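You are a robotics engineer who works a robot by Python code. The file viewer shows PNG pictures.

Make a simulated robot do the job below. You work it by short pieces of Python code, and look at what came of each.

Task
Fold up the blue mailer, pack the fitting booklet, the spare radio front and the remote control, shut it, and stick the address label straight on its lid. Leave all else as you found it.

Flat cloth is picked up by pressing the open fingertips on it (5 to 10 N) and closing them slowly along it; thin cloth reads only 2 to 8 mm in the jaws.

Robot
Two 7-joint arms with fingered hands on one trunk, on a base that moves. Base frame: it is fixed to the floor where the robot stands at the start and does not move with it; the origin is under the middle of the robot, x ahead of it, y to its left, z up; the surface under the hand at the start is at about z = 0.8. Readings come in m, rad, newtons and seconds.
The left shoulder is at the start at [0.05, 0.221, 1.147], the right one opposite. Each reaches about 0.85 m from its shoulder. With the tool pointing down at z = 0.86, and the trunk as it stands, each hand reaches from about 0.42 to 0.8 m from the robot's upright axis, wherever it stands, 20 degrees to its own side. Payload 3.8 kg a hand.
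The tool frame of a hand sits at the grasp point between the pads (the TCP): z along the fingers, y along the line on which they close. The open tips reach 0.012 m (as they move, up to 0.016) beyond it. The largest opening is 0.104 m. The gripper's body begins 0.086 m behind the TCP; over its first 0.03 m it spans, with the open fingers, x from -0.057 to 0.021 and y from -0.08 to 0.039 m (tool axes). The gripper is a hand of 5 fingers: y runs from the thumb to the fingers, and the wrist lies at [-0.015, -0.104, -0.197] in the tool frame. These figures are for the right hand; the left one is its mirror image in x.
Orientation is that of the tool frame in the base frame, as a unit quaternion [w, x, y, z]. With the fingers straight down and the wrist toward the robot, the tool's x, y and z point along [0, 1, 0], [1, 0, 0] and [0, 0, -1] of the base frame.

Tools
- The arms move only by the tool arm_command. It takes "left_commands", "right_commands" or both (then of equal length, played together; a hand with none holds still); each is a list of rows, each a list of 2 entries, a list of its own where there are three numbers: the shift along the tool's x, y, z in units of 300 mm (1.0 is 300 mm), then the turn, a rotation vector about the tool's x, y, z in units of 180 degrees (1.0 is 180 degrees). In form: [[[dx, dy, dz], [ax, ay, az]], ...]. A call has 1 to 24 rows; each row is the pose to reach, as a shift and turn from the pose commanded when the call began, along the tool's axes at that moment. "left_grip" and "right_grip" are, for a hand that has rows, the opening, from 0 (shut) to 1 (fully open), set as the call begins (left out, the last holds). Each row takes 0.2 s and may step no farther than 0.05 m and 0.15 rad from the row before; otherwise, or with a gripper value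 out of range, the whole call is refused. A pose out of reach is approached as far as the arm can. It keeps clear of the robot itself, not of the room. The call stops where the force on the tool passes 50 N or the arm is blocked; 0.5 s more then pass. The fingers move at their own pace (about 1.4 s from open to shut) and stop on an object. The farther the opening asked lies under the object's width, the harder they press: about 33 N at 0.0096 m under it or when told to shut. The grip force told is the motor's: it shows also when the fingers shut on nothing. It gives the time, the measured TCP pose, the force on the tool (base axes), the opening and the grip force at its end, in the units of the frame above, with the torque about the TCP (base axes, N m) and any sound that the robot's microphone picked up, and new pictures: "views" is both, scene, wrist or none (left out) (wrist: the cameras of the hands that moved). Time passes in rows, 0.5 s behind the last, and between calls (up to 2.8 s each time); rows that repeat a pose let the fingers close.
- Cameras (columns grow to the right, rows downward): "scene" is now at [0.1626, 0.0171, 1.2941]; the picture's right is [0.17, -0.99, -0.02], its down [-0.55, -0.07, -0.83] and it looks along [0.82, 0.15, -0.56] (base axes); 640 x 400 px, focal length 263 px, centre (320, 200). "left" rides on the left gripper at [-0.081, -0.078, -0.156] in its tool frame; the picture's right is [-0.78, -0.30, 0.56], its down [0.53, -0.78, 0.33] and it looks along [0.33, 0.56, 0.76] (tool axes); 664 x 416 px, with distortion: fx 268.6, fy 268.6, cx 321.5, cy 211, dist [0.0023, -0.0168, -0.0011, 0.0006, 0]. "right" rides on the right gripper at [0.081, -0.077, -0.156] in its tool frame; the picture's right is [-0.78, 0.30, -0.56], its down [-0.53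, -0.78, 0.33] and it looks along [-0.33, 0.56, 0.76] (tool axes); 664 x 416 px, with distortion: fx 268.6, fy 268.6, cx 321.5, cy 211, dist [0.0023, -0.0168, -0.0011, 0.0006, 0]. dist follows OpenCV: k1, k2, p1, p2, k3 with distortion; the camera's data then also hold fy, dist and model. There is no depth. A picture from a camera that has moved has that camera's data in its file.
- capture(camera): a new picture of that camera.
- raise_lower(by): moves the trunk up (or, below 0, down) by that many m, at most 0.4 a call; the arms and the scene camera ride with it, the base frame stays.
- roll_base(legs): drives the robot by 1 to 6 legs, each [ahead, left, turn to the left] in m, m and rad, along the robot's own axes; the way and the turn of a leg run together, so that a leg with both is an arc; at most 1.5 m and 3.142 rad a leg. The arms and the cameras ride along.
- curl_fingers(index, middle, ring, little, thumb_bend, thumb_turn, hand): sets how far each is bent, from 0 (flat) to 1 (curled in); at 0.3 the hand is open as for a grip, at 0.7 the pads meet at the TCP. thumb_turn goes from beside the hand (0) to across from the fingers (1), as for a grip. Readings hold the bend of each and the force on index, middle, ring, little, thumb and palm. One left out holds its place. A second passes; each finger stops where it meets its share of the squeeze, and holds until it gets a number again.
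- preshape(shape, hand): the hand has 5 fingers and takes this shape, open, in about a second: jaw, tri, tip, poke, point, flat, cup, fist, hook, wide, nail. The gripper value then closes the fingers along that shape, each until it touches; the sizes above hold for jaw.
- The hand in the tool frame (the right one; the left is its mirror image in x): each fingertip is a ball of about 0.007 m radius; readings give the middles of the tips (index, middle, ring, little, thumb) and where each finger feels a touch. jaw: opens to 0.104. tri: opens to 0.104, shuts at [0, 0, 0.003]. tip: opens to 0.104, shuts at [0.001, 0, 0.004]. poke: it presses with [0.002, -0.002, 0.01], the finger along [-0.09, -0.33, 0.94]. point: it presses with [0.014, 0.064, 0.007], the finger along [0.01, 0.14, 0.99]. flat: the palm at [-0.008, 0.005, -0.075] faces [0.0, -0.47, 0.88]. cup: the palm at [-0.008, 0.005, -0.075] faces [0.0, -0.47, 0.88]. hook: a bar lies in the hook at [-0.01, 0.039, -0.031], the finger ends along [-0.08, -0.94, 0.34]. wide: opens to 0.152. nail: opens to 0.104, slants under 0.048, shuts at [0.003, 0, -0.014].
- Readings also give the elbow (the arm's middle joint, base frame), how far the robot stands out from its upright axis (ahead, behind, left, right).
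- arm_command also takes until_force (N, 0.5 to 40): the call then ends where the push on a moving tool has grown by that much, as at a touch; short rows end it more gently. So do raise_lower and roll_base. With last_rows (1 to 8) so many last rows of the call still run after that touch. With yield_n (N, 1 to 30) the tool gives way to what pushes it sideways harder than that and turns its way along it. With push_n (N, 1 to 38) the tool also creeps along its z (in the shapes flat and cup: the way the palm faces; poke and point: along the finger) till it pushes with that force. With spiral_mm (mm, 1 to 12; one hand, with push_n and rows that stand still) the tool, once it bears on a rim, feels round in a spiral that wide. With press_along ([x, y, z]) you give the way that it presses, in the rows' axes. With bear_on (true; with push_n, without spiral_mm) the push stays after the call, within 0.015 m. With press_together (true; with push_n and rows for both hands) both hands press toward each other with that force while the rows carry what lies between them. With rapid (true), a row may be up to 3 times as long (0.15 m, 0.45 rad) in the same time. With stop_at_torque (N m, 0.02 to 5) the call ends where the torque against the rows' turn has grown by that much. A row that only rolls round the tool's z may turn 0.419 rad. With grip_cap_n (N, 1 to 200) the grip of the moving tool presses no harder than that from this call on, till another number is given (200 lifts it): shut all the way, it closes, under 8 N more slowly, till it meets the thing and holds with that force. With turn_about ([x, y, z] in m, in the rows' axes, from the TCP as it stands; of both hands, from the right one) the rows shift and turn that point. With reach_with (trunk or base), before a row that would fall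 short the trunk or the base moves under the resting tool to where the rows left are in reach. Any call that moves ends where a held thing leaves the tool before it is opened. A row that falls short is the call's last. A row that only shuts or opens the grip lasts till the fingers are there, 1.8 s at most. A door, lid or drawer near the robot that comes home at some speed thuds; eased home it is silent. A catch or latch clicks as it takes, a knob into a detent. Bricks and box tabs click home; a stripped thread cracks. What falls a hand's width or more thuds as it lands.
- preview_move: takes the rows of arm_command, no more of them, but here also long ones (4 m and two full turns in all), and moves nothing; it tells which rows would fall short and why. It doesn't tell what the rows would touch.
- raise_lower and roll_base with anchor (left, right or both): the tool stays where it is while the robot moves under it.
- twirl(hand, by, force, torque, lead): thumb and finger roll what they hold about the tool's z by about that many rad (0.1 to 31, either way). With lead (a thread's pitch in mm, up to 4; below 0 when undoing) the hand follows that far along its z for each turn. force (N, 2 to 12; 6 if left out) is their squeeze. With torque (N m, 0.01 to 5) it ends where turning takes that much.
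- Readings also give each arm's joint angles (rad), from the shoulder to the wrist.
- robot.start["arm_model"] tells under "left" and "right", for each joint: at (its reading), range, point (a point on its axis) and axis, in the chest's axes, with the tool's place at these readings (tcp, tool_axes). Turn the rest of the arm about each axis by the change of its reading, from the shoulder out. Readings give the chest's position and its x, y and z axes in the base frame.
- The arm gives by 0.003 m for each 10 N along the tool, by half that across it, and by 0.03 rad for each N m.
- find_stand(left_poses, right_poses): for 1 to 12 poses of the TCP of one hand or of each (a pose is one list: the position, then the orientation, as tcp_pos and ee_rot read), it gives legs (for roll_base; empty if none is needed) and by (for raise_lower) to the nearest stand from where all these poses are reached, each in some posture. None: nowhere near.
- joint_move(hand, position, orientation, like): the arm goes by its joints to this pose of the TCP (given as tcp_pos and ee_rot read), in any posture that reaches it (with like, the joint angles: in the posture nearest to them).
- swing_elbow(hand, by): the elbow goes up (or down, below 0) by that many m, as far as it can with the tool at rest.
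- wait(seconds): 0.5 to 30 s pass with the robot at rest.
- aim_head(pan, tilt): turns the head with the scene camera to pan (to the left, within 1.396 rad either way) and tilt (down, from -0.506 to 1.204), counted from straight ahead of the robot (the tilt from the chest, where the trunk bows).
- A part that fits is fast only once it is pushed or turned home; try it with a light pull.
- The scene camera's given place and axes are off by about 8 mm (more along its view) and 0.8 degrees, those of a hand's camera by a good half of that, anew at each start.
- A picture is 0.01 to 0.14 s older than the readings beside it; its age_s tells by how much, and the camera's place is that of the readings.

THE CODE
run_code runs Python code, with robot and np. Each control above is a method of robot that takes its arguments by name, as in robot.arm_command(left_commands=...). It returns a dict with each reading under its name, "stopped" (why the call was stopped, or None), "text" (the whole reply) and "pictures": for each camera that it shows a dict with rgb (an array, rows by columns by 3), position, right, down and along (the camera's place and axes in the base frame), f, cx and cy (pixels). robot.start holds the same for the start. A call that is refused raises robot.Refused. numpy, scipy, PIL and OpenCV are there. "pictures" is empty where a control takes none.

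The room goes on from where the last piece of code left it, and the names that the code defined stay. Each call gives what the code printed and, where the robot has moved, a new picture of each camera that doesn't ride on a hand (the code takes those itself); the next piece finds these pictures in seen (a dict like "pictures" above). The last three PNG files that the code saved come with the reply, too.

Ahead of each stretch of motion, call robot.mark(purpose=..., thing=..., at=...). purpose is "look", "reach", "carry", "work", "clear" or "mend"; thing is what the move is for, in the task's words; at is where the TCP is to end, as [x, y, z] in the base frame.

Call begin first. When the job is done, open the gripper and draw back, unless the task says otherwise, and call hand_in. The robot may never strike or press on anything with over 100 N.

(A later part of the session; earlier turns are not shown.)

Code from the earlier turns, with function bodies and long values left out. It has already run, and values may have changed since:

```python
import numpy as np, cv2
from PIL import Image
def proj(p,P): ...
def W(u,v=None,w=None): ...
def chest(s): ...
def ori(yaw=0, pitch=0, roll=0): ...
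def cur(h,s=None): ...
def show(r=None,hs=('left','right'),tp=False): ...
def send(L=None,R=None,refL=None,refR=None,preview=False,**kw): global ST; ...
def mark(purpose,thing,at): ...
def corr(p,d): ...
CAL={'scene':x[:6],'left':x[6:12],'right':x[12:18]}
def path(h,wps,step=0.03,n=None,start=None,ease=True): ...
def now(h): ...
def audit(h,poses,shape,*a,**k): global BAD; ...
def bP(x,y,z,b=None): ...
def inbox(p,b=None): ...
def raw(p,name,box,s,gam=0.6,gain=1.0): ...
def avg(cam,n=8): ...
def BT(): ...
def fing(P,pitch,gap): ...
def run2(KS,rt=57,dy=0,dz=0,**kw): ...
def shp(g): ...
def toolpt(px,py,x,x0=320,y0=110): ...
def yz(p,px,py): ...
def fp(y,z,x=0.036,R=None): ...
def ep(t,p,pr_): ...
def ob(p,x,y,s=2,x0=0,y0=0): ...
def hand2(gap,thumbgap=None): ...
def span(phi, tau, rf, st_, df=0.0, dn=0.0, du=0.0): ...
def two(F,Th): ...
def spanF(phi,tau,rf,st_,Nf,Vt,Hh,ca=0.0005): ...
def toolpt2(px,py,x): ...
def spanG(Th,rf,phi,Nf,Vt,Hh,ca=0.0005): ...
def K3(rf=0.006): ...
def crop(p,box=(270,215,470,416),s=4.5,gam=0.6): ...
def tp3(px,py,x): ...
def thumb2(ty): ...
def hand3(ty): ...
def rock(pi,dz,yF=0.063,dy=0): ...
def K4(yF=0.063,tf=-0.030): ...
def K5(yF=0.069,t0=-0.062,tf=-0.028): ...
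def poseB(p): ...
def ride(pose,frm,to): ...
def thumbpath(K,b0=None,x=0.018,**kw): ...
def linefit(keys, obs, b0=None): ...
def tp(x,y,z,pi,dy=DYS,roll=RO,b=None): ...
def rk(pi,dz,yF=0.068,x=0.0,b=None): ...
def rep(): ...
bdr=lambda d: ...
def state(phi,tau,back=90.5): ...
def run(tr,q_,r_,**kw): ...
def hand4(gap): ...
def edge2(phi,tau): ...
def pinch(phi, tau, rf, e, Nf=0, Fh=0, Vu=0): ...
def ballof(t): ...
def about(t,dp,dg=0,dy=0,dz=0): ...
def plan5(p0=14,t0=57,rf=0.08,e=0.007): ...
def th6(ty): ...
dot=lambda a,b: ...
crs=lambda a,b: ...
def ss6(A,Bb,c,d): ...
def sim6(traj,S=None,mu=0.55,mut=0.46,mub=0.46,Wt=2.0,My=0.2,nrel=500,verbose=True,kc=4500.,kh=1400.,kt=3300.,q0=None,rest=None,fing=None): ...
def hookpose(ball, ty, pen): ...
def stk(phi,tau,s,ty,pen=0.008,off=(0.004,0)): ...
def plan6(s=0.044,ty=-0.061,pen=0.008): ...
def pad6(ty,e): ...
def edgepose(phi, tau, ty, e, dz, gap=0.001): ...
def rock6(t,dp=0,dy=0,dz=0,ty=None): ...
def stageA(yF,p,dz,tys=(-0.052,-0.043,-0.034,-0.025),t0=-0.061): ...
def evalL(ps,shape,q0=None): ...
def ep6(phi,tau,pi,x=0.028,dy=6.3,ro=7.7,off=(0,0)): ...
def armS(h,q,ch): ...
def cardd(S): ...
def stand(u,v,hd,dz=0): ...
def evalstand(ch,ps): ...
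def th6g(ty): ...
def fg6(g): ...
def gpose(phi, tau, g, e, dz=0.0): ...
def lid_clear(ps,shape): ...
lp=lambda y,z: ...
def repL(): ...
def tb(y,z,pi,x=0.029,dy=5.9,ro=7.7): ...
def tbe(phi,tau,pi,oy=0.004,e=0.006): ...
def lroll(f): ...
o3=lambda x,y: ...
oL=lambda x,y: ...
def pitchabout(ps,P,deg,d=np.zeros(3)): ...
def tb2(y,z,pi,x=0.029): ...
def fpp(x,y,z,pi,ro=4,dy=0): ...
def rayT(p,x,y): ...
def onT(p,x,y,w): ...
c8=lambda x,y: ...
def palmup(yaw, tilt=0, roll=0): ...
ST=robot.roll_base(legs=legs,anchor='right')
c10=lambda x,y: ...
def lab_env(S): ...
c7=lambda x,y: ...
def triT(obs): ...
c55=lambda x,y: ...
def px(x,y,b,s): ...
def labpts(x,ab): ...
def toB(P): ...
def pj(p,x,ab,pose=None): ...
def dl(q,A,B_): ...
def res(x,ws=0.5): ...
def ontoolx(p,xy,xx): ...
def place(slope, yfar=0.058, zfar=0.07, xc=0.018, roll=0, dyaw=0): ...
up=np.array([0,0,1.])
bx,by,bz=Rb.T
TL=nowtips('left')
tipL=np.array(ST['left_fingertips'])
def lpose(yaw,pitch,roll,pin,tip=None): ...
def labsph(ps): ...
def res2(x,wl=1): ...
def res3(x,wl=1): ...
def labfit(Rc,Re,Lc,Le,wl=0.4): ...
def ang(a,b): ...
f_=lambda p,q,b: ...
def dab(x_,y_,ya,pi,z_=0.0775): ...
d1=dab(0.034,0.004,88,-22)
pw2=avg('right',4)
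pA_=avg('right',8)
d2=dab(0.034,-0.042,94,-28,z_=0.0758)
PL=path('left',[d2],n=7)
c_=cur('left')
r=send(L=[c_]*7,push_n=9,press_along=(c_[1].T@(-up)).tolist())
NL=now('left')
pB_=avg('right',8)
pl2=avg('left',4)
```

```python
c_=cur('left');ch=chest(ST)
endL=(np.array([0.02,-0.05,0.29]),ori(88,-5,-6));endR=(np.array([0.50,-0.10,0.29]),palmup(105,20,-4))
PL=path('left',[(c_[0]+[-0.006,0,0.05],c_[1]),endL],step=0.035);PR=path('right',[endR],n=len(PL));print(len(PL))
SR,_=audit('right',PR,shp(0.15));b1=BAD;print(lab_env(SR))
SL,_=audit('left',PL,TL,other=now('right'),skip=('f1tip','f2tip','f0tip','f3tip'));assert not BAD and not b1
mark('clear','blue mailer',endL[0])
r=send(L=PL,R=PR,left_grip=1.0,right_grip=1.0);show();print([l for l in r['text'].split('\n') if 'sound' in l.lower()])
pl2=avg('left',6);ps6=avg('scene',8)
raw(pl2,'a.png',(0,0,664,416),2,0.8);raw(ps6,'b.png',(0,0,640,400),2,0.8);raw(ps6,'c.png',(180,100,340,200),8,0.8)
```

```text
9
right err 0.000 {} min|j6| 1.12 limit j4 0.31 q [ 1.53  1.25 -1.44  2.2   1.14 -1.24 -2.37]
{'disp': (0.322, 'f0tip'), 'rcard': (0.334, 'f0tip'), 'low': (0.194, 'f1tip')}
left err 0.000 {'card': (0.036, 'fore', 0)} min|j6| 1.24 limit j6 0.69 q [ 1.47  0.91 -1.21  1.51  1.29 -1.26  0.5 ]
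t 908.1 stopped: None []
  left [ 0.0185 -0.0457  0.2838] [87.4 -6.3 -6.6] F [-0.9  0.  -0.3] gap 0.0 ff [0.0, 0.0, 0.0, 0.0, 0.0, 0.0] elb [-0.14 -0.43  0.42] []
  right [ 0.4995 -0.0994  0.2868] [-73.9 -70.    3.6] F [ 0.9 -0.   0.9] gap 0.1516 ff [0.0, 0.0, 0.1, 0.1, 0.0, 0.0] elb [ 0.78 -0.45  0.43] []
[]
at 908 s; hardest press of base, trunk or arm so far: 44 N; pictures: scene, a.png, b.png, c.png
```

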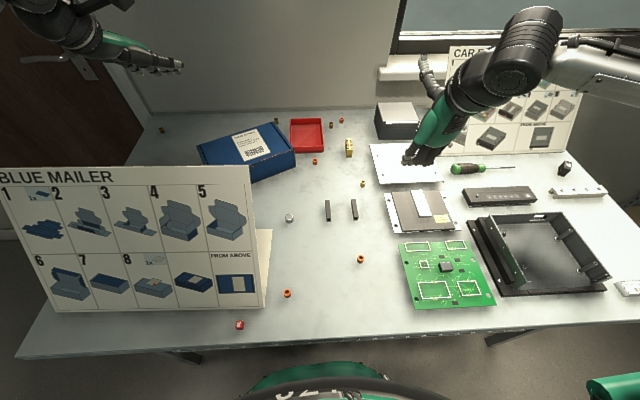

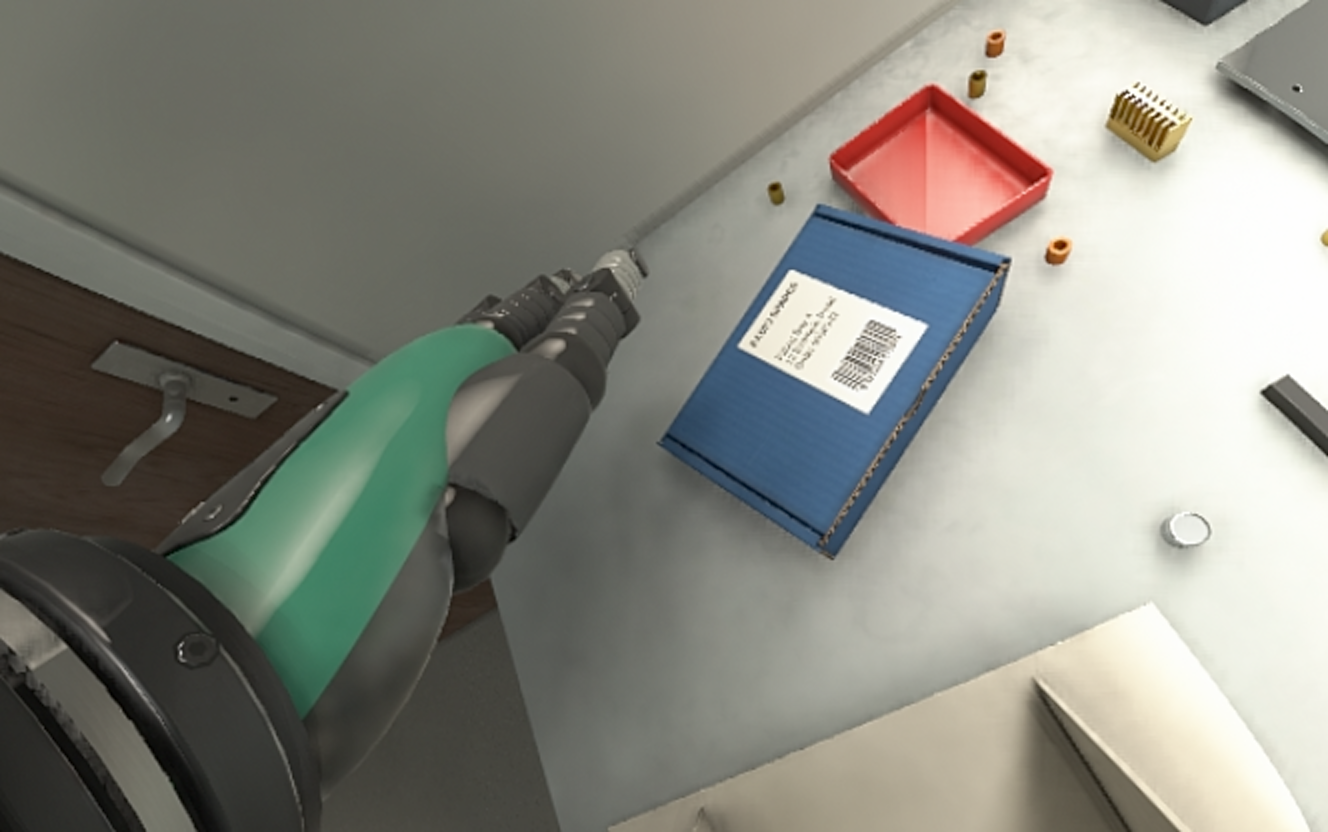

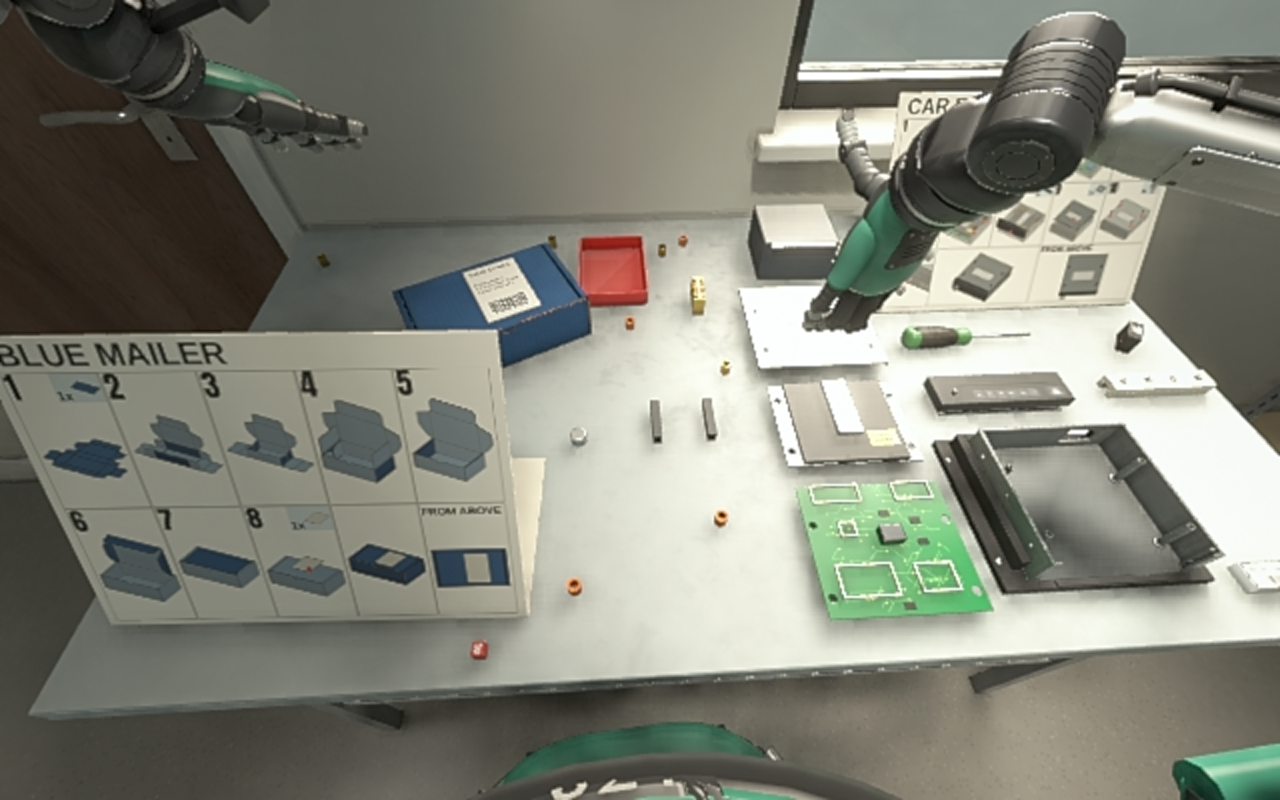

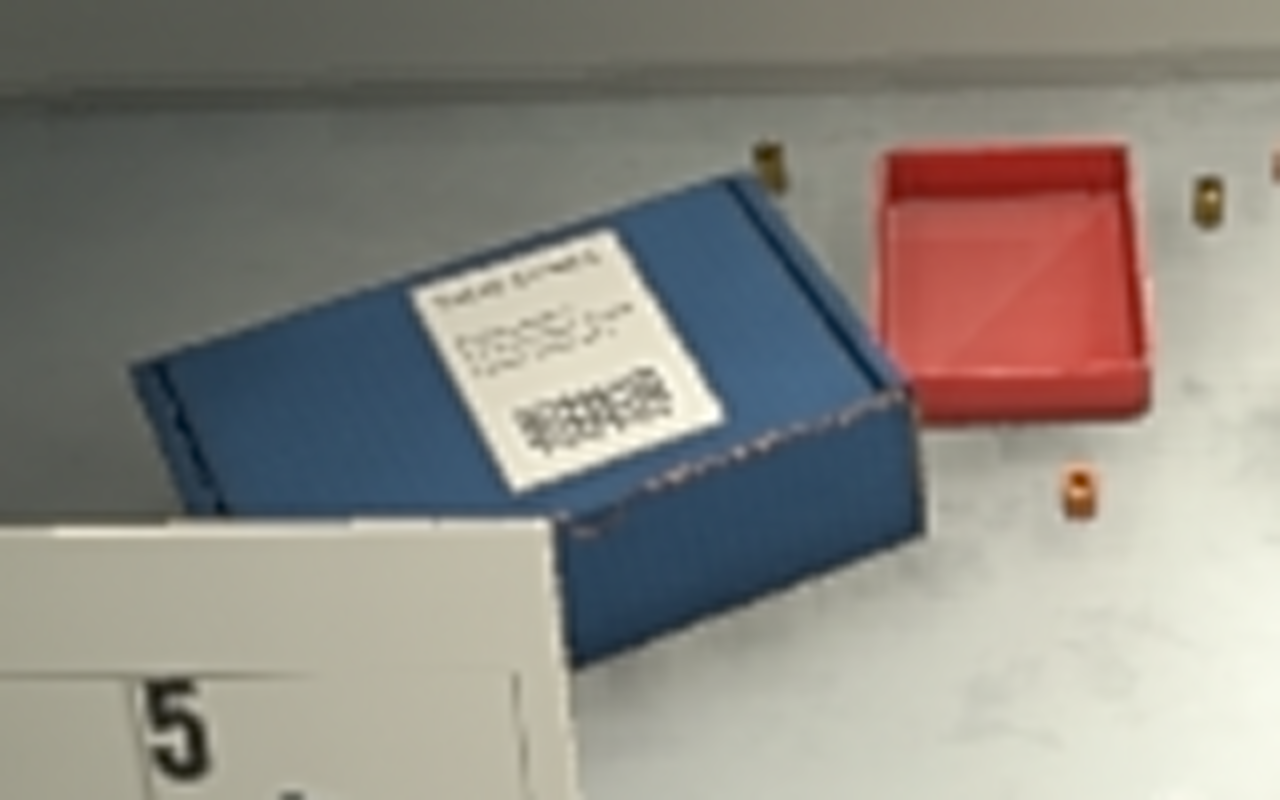

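```python
im=pl2['rgb'].astype(float)
# top-down view of the lid in the mailer's frame
xs=np.arange(-0.14,0.14,0.00025);ys=np.arange(0.095,-0.095,-0.00025);X,Y=np.meshgrid(xs,ys)
P=bP(0,0,0.0712)+X.reshape(-1,1)*bx+Y.reshape(-1,1)*by
Wp=np.array(W(0,0,0))+P@BT().T
uv=proj(pl2,Wp).reshape(*X.shape,2).astype(np.float32)
top_=cv2.remap(pl2['rgb'],uv[...,0],uv[...,1],cv2.INTER_CUBIC);Image.fromarray(top_).save('a.png')
def rect(mask):
    n,lab,st,_=cv2.connectedComponentsWithStats(mask.astype(np.uint8));k=lab[int(len(ys)/2),int((0.02+0.14)/0.00025)]
    c=max(cv2.findContours((lab==k).astype(np.uint8),cv2.RETR_EXTERNAL,cv2.CHAIN_APPROX_NONE)[0],key=len)
    (cx,cy),(w_,h_),a=cv2.minAreaRect(c);return np.round([xs[0]+cx*0.00025,ys[0]-cy*0.00025,w_*0.00025,h_*0.00025],4),round(a,2)
t=top_.astype(int);blue=(t[...,2]-t[...,0])>25
lab_=cv2.morphologyEx((~blue).astype(np.uint8),cv2.MORPH_OPEN,np.ones((9,9)));print('label',rect(lab_))
for nm,sl in (('hinge edge',0),):
    cols=np.arange(150,970,20);e=[np.argmax(blue[:,c]) for c in cols];k=np.polyfit(cols,e,1);print(nm,'y',round(ys[0]-np.mean(e)*0.00025,4),'deg',round(np.degrees(np.arctan(k[0])),2))
s0=robot.start['pictures']['scene'];raw(s0,'b.png',(0,0,640,400),2,0.8)
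print(ST['left_fingertips'],ST['left_shape'],ST['left_bend'])
```

```text
label (array([0.0215, 0.0044, 0.0779, 0.1168]), 1.47)
hinge edge y 0.0723 deg -0.17
[[-0.0108, 0.0955, -0.0236], [0.0111, 0.1065, -0.0192], [0.0331, 0.0977, -0.0248], [0.0547, 0.0749, -0.0357], [-0.0409, 0.0564, -0.0475]] flat [0.0, 0.01, 0.0, 0.01, 0.7, 0.0]
at 908 s; hardest press of base, trunk or arm so far: 44 N; pictures: a.png, b.png
```

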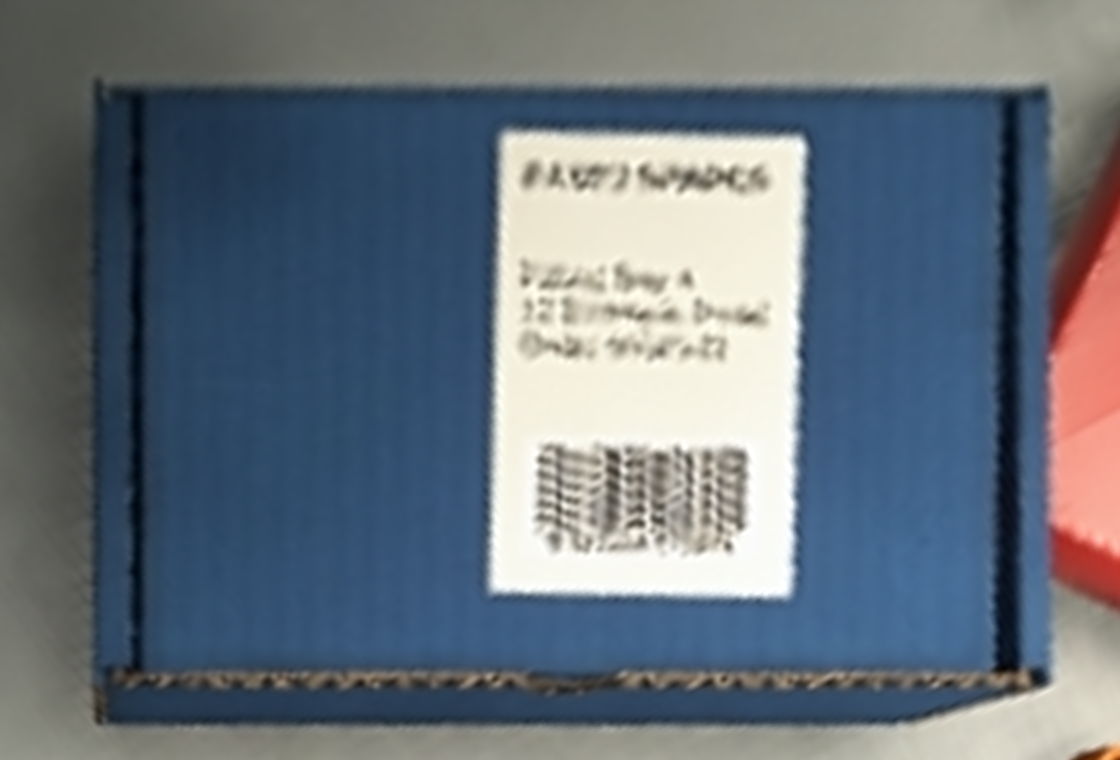

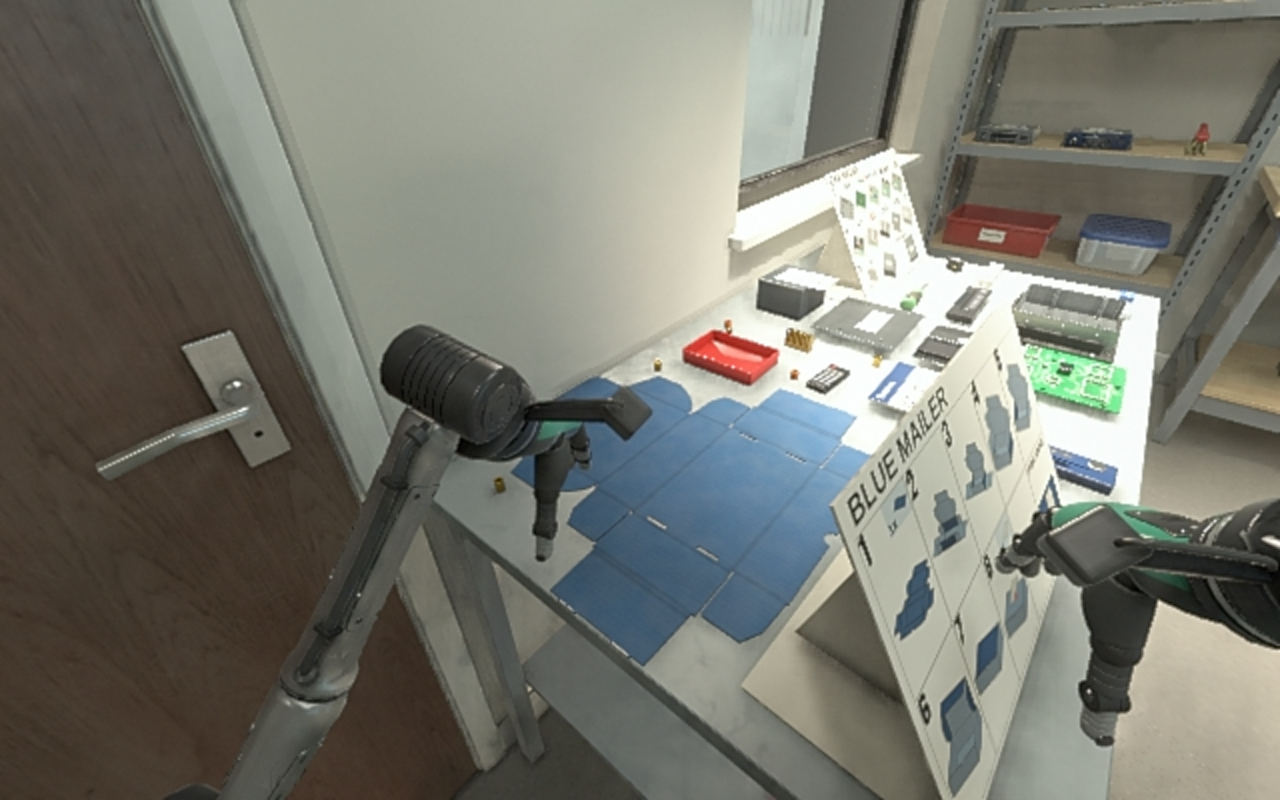

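```python
items={'postL':(323,264,0),'post1':(552,245,0),'post2':(662,254,0),'post3':(683,244,0),'post4':(630,327,0),'post5':(726,372,0),'sink':(698,305,0),'trayFL':(590,296,0.02),'trayFR':(648,293,0.02),'trayBR':(643,237,0.02),'trayBL':(580,238,0.02),'dispFL':(770,249,0.074),'dispBL':(755,206,0.074),'covFL':(758,366,0.02),'covBL':(740,288,0.02),'cardTR':(498,331,0.278),'pcbFL':(828,617,0.005),'pcbFR':(992,611,0.005)}
s0=dict(robot.start['pictures']['scene']);s0=corr(s0,CAL['scene'])
im=cv2.resize(s0['rgb'],None,fx=3,fy=3,interpolation=cv2.INTER_CUBIC).copy()
for k,(x_,y_,w_) in items.items():
    P=onT(ps6,*px(x_,y_,(0,0),2),w_);q=proj(s0,W(P))[0];cv2.circle(im,(int((q[0]+.5)*3),int((q[1]+.5)*3)),5,(255,0,255),2)
Image.fromarray(im[330:830,650:1800]).save('a.png')
print(ST['hardest press of base, trunk or arm so far'])
```

```text
44 N
at 908 s; hardest press of base, trunk or arm so far: 44 N; pictures: a.png
```

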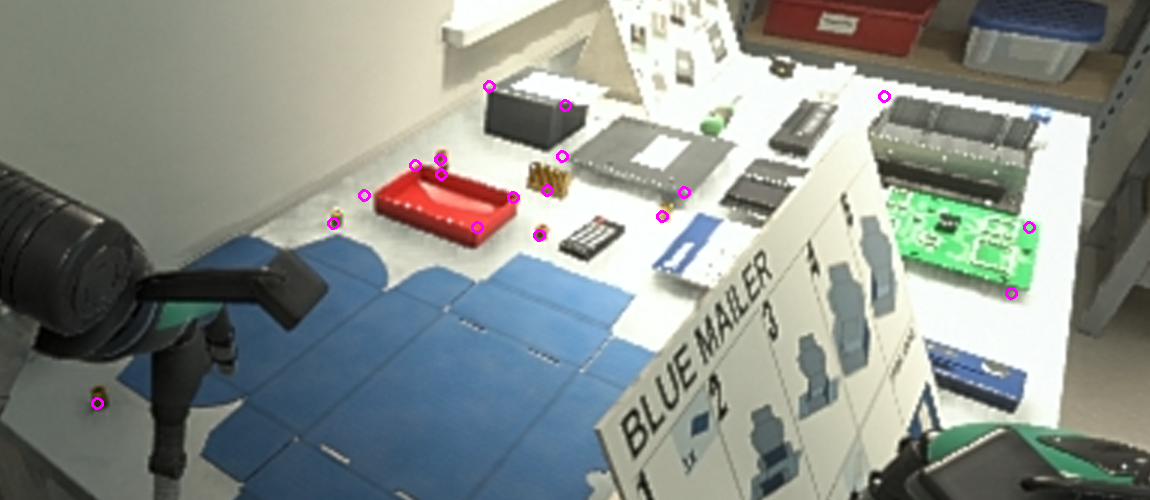

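Request:
hand_in()

```text
Handed in.
```

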